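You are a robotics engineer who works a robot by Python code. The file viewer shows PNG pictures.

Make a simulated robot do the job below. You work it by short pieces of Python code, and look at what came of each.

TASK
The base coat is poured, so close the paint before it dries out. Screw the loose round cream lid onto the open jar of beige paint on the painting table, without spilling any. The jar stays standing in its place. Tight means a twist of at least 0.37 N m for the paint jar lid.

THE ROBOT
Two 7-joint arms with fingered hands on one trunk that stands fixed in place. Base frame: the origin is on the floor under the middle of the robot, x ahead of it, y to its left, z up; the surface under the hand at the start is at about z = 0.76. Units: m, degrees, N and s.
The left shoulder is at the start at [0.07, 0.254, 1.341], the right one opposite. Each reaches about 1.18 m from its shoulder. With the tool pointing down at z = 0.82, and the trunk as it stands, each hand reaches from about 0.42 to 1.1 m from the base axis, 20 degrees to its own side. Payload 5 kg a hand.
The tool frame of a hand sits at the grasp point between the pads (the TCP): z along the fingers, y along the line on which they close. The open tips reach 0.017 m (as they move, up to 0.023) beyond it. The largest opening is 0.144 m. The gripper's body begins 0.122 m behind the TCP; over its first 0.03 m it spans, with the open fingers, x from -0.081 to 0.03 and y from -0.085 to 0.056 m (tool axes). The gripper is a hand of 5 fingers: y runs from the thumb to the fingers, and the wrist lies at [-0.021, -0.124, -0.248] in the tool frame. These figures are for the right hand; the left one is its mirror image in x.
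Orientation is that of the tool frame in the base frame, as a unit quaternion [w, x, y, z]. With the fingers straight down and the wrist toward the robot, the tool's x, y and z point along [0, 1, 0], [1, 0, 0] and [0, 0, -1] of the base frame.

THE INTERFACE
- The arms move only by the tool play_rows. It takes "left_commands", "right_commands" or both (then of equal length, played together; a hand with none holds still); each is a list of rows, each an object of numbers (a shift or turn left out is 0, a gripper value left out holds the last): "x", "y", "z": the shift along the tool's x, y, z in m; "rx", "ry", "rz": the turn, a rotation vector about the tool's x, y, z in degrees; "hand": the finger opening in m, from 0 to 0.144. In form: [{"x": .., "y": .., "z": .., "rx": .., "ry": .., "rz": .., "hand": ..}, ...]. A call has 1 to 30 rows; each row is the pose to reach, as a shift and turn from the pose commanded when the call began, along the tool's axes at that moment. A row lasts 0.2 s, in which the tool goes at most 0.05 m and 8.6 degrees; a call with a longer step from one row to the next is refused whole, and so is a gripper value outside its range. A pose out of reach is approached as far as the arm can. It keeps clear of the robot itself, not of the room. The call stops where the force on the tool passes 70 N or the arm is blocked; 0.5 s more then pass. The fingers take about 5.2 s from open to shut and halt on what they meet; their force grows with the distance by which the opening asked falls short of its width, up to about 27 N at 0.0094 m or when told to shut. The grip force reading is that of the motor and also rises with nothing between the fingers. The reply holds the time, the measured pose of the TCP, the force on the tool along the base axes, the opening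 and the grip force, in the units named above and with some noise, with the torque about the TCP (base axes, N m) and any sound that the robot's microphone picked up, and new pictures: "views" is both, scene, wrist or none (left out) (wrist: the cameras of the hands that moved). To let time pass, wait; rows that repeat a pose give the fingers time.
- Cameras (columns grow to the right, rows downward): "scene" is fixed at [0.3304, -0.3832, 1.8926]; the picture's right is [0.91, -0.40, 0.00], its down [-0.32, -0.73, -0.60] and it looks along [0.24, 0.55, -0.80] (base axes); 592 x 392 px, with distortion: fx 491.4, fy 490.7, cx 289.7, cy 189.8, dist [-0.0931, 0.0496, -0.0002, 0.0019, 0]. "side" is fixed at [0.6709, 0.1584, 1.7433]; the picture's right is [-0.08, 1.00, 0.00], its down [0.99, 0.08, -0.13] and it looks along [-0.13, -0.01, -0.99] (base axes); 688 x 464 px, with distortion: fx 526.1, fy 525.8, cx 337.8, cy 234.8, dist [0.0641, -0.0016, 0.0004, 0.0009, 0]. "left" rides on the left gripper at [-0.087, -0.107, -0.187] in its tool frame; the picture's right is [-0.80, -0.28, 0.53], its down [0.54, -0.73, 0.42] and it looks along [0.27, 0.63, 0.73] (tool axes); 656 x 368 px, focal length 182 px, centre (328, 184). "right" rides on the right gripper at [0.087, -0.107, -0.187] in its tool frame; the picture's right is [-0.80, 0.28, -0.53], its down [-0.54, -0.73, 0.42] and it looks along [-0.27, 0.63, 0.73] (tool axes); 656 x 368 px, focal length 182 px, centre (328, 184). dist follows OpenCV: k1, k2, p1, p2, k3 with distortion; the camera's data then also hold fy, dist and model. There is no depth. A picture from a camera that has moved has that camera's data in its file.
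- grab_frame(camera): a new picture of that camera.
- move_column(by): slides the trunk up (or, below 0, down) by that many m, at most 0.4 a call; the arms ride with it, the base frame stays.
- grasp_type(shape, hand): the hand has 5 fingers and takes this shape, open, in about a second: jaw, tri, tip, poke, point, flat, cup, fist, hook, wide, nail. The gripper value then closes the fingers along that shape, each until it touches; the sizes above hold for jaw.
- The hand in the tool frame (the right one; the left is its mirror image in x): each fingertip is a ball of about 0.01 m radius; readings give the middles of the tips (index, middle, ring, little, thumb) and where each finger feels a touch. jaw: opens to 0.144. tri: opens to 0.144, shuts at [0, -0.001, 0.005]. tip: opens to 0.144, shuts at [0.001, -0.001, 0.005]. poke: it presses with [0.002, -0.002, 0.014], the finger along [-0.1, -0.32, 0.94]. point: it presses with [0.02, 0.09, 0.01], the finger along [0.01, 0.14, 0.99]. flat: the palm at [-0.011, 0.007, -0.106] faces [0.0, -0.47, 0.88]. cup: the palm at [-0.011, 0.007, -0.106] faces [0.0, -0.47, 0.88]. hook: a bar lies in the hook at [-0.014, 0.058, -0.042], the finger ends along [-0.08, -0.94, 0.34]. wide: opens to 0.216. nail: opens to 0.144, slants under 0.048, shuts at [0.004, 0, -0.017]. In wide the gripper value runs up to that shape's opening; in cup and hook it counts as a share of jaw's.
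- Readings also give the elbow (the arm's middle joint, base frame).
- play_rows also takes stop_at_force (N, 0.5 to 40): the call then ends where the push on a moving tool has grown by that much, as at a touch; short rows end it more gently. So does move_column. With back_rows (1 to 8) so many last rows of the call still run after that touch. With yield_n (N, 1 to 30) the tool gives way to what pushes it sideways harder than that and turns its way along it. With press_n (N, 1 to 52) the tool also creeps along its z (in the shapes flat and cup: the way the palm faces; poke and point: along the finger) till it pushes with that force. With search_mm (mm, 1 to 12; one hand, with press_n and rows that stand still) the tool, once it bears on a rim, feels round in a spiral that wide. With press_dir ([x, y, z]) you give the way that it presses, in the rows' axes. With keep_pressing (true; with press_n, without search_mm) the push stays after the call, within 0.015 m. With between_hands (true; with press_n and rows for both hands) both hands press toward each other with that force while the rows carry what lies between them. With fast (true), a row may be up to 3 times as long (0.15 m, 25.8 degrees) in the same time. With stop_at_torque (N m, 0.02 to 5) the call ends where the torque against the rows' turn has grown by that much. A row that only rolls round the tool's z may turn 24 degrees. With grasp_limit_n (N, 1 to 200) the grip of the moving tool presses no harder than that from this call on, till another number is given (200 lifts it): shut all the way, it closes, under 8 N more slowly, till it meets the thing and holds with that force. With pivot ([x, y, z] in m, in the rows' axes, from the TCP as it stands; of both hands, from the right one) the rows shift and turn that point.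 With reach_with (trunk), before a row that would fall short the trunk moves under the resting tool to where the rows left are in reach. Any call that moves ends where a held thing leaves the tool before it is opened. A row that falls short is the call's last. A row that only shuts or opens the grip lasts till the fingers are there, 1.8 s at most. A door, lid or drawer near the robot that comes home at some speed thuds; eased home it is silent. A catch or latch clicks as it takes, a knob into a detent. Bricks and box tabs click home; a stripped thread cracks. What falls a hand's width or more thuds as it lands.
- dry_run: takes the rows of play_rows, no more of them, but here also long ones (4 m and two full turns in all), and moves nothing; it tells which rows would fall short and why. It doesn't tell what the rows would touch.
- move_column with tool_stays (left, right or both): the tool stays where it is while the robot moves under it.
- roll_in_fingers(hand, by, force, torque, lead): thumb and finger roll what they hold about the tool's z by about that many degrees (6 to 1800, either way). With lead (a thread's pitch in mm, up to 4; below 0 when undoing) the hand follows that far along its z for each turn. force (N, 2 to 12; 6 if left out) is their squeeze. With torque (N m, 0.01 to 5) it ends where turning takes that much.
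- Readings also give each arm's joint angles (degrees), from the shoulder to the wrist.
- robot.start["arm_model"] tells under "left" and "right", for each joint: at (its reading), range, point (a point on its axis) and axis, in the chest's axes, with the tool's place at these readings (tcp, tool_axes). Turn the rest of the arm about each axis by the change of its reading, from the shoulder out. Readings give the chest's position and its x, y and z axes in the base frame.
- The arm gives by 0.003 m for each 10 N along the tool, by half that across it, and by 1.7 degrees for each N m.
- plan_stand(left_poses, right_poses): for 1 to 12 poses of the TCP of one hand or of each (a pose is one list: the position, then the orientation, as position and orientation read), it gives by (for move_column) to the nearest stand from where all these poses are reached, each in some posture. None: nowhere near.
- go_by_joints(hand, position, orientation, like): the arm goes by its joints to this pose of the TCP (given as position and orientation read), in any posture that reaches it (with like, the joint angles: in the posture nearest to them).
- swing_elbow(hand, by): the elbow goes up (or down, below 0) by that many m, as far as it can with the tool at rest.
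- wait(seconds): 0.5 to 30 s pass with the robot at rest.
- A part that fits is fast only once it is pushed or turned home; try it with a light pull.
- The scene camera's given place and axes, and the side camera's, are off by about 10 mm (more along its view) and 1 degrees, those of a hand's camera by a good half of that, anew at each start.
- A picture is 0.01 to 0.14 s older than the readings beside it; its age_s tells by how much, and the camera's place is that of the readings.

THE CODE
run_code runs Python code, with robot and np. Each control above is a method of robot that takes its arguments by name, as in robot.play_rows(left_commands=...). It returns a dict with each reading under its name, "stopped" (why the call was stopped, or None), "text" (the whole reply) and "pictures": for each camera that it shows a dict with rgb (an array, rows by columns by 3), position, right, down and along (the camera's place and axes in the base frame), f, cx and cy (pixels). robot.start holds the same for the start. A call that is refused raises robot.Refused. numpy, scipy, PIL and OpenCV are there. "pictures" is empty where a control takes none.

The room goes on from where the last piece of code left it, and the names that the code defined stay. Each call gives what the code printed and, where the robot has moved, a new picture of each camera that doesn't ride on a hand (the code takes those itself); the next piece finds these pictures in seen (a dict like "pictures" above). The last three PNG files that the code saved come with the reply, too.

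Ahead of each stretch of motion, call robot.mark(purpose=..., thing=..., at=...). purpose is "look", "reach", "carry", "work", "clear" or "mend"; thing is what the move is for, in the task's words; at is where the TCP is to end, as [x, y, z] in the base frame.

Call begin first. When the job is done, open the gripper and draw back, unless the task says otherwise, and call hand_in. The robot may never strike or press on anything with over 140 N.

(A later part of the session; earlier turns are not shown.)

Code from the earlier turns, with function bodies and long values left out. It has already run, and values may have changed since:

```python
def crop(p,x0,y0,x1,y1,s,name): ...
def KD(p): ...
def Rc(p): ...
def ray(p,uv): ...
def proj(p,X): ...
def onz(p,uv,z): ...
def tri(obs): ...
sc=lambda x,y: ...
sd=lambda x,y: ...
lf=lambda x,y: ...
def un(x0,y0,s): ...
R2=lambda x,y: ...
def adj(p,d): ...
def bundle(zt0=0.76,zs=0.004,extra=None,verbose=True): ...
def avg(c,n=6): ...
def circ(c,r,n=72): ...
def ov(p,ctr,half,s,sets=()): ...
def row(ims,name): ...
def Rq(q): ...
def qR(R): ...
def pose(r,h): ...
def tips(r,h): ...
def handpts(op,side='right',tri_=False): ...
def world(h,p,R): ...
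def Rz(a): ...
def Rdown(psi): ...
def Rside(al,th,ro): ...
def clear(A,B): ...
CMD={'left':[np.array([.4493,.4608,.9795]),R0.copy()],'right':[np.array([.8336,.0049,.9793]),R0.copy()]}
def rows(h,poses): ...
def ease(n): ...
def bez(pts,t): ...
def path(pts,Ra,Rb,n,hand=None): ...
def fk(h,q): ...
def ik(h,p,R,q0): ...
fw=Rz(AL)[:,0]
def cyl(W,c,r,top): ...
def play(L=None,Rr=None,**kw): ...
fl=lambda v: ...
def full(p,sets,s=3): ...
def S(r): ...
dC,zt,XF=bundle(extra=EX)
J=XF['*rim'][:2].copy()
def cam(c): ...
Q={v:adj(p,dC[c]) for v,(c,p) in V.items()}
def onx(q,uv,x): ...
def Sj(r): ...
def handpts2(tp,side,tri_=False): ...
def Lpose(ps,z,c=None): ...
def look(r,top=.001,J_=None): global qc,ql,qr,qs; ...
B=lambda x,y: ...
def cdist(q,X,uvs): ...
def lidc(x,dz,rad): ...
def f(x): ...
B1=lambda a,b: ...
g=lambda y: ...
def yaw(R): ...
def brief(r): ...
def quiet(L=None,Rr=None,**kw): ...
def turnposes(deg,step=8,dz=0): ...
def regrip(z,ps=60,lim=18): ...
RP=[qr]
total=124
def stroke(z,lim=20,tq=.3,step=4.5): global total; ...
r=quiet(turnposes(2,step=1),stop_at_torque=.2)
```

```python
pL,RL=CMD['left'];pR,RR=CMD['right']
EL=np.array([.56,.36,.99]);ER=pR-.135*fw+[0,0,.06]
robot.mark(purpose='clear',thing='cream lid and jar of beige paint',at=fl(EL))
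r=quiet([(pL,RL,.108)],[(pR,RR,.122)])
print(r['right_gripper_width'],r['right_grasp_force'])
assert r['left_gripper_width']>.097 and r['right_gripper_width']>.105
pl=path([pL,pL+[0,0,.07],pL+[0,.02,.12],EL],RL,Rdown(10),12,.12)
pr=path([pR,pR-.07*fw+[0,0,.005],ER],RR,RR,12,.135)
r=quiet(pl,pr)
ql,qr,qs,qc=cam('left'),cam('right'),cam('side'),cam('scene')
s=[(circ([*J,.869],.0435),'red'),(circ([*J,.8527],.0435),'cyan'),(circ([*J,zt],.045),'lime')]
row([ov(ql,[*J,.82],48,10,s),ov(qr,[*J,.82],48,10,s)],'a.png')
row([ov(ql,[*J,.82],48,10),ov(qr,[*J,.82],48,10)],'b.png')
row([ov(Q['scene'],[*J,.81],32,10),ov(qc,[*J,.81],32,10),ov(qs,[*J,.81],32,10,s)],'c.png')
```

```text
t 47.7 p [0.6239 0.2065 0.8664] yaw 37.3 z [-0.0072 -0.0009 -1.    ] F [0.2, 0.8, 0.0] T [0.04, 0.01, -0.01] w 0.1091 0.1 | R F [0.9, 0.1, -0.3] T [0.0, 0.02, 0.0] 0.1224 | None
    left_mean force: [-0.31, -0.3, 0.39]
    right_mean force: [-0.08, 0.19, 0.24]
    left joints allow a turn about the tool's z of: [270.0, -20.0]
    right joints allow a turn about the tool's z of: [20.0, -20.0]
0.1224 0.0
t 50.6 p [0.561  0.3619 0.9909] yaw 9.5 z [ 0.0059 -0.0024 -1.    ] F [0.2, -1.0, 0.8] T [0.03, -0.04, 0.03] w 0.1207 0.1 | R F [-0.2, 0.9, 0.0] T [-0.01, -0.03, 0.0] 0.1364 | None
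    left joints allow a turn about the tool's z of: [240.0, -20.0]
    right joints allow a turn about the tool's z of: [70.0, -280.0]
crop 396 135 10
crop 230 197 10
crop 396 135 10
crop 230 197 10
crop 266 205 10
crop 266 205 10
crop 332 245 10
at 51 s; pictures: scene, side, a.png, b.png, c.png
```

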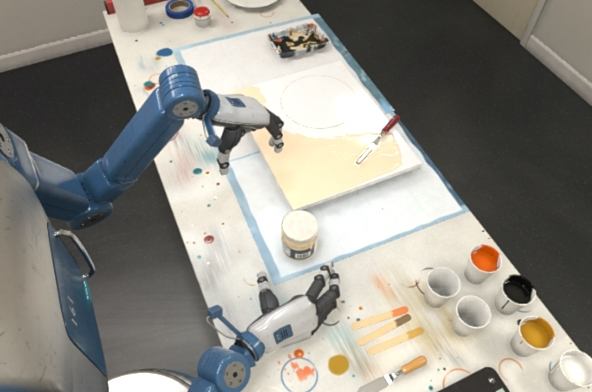

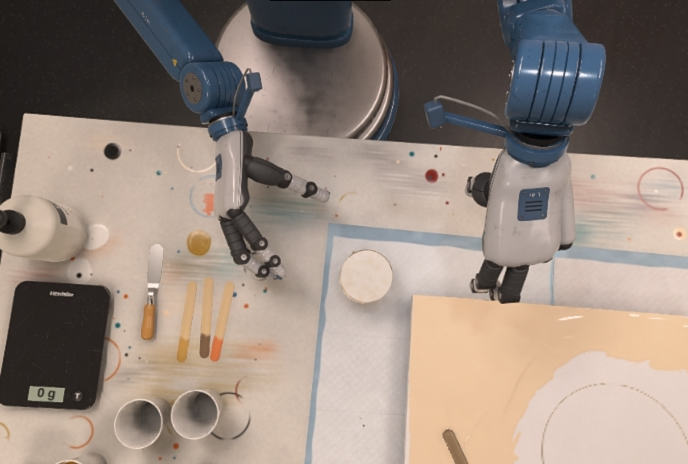

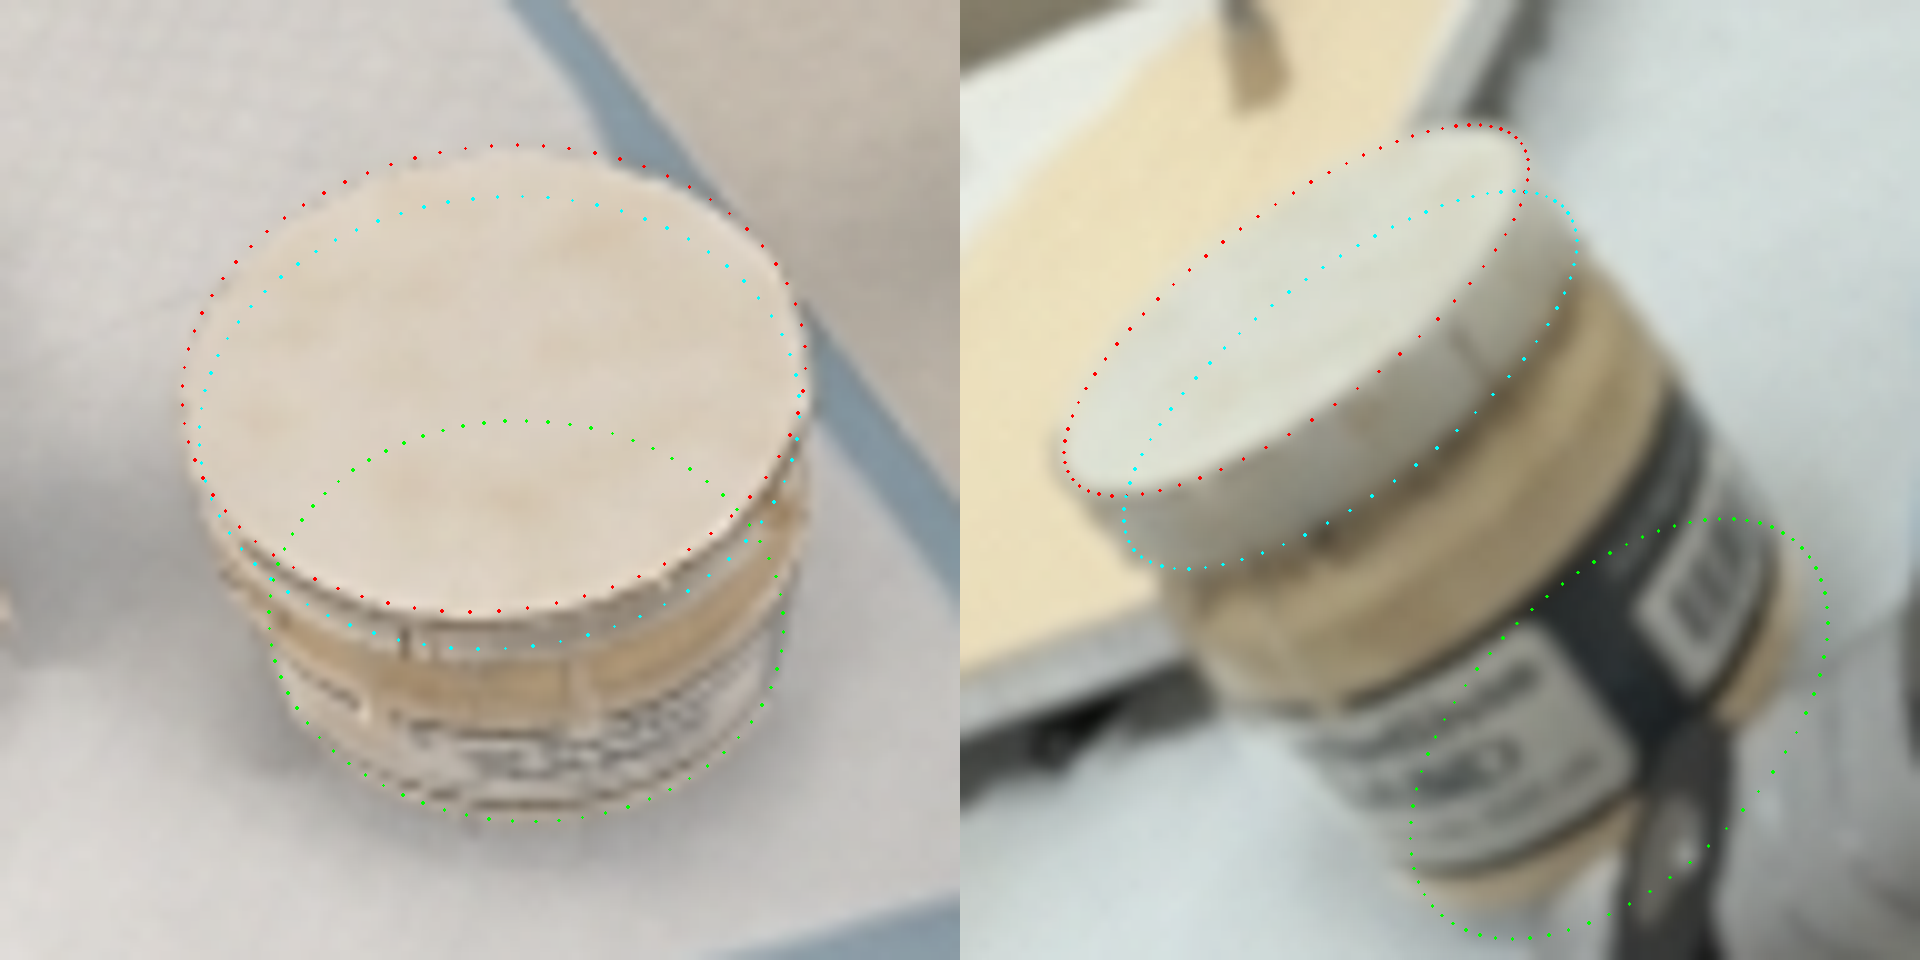

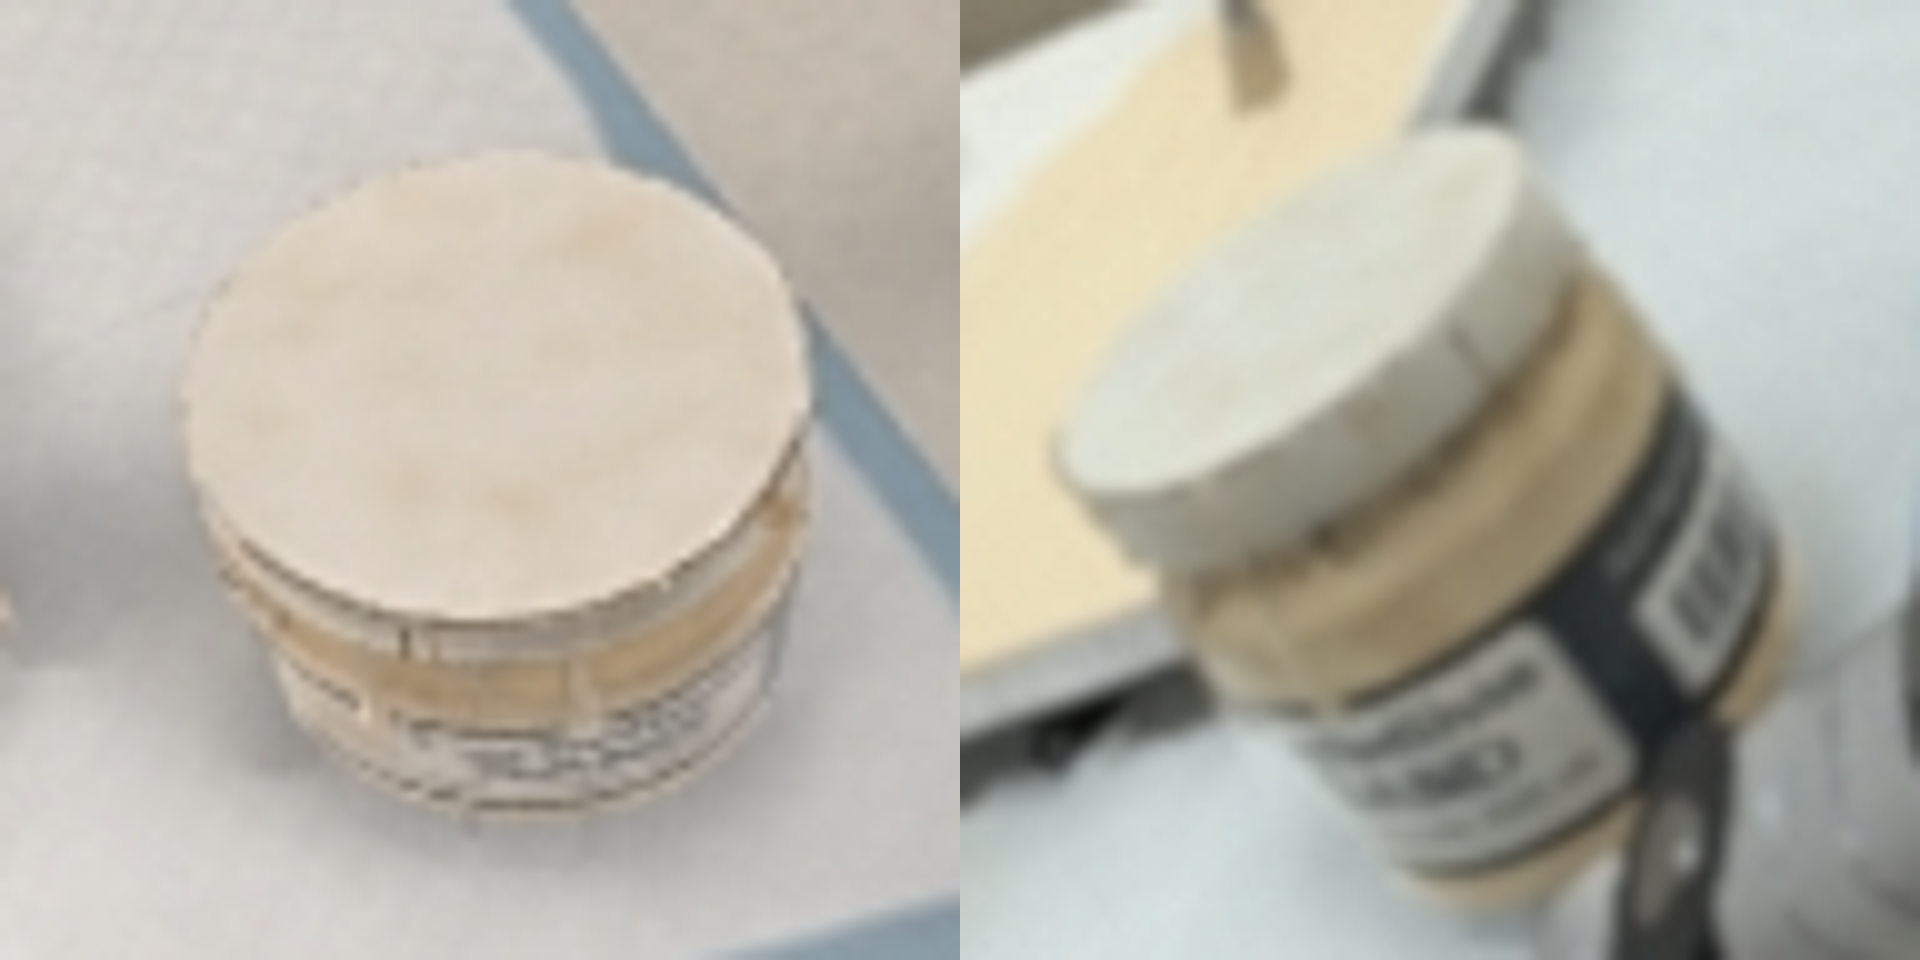

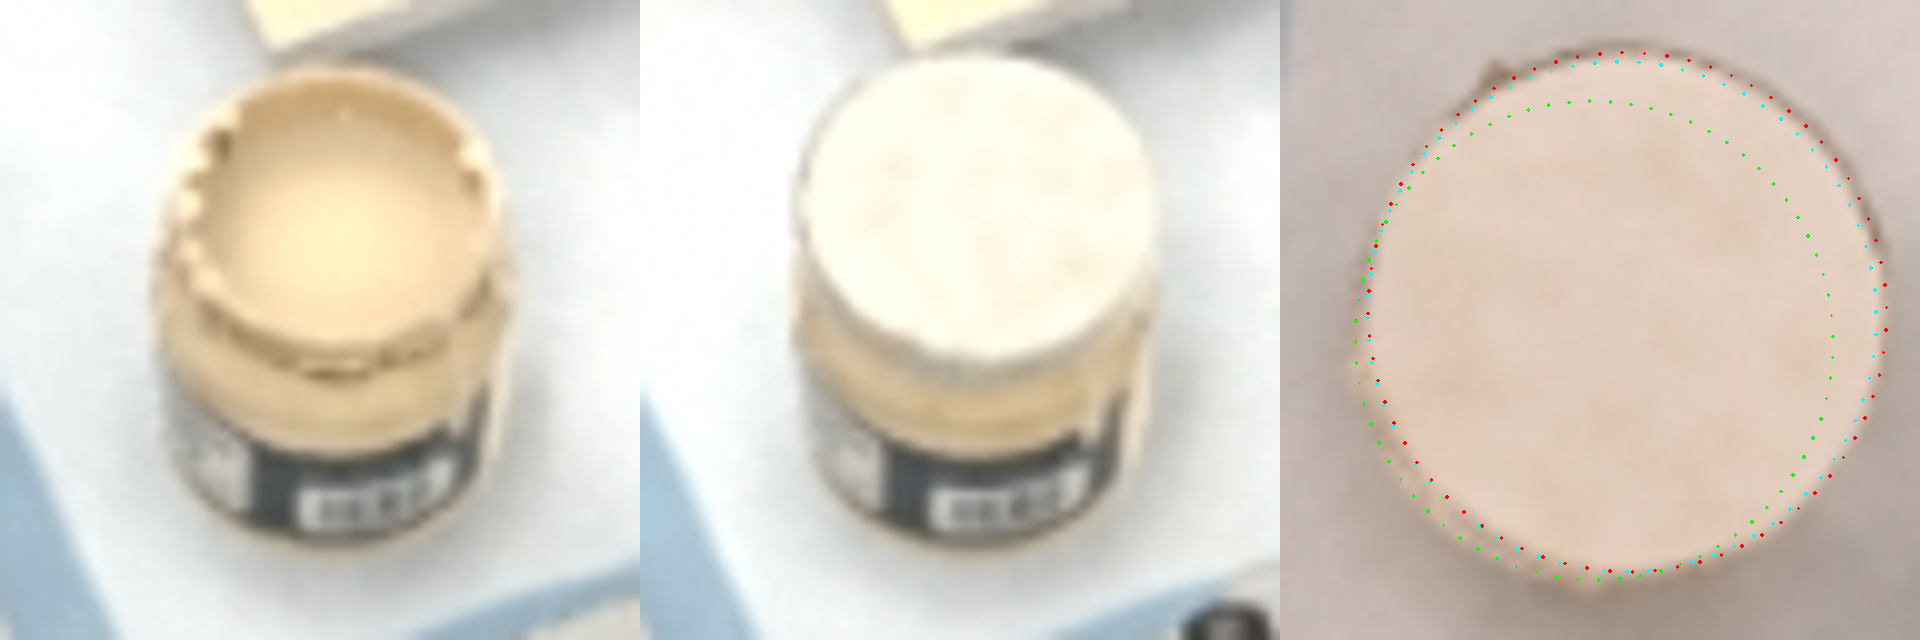

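Request:
hand_in()

```text
Handed in.
```

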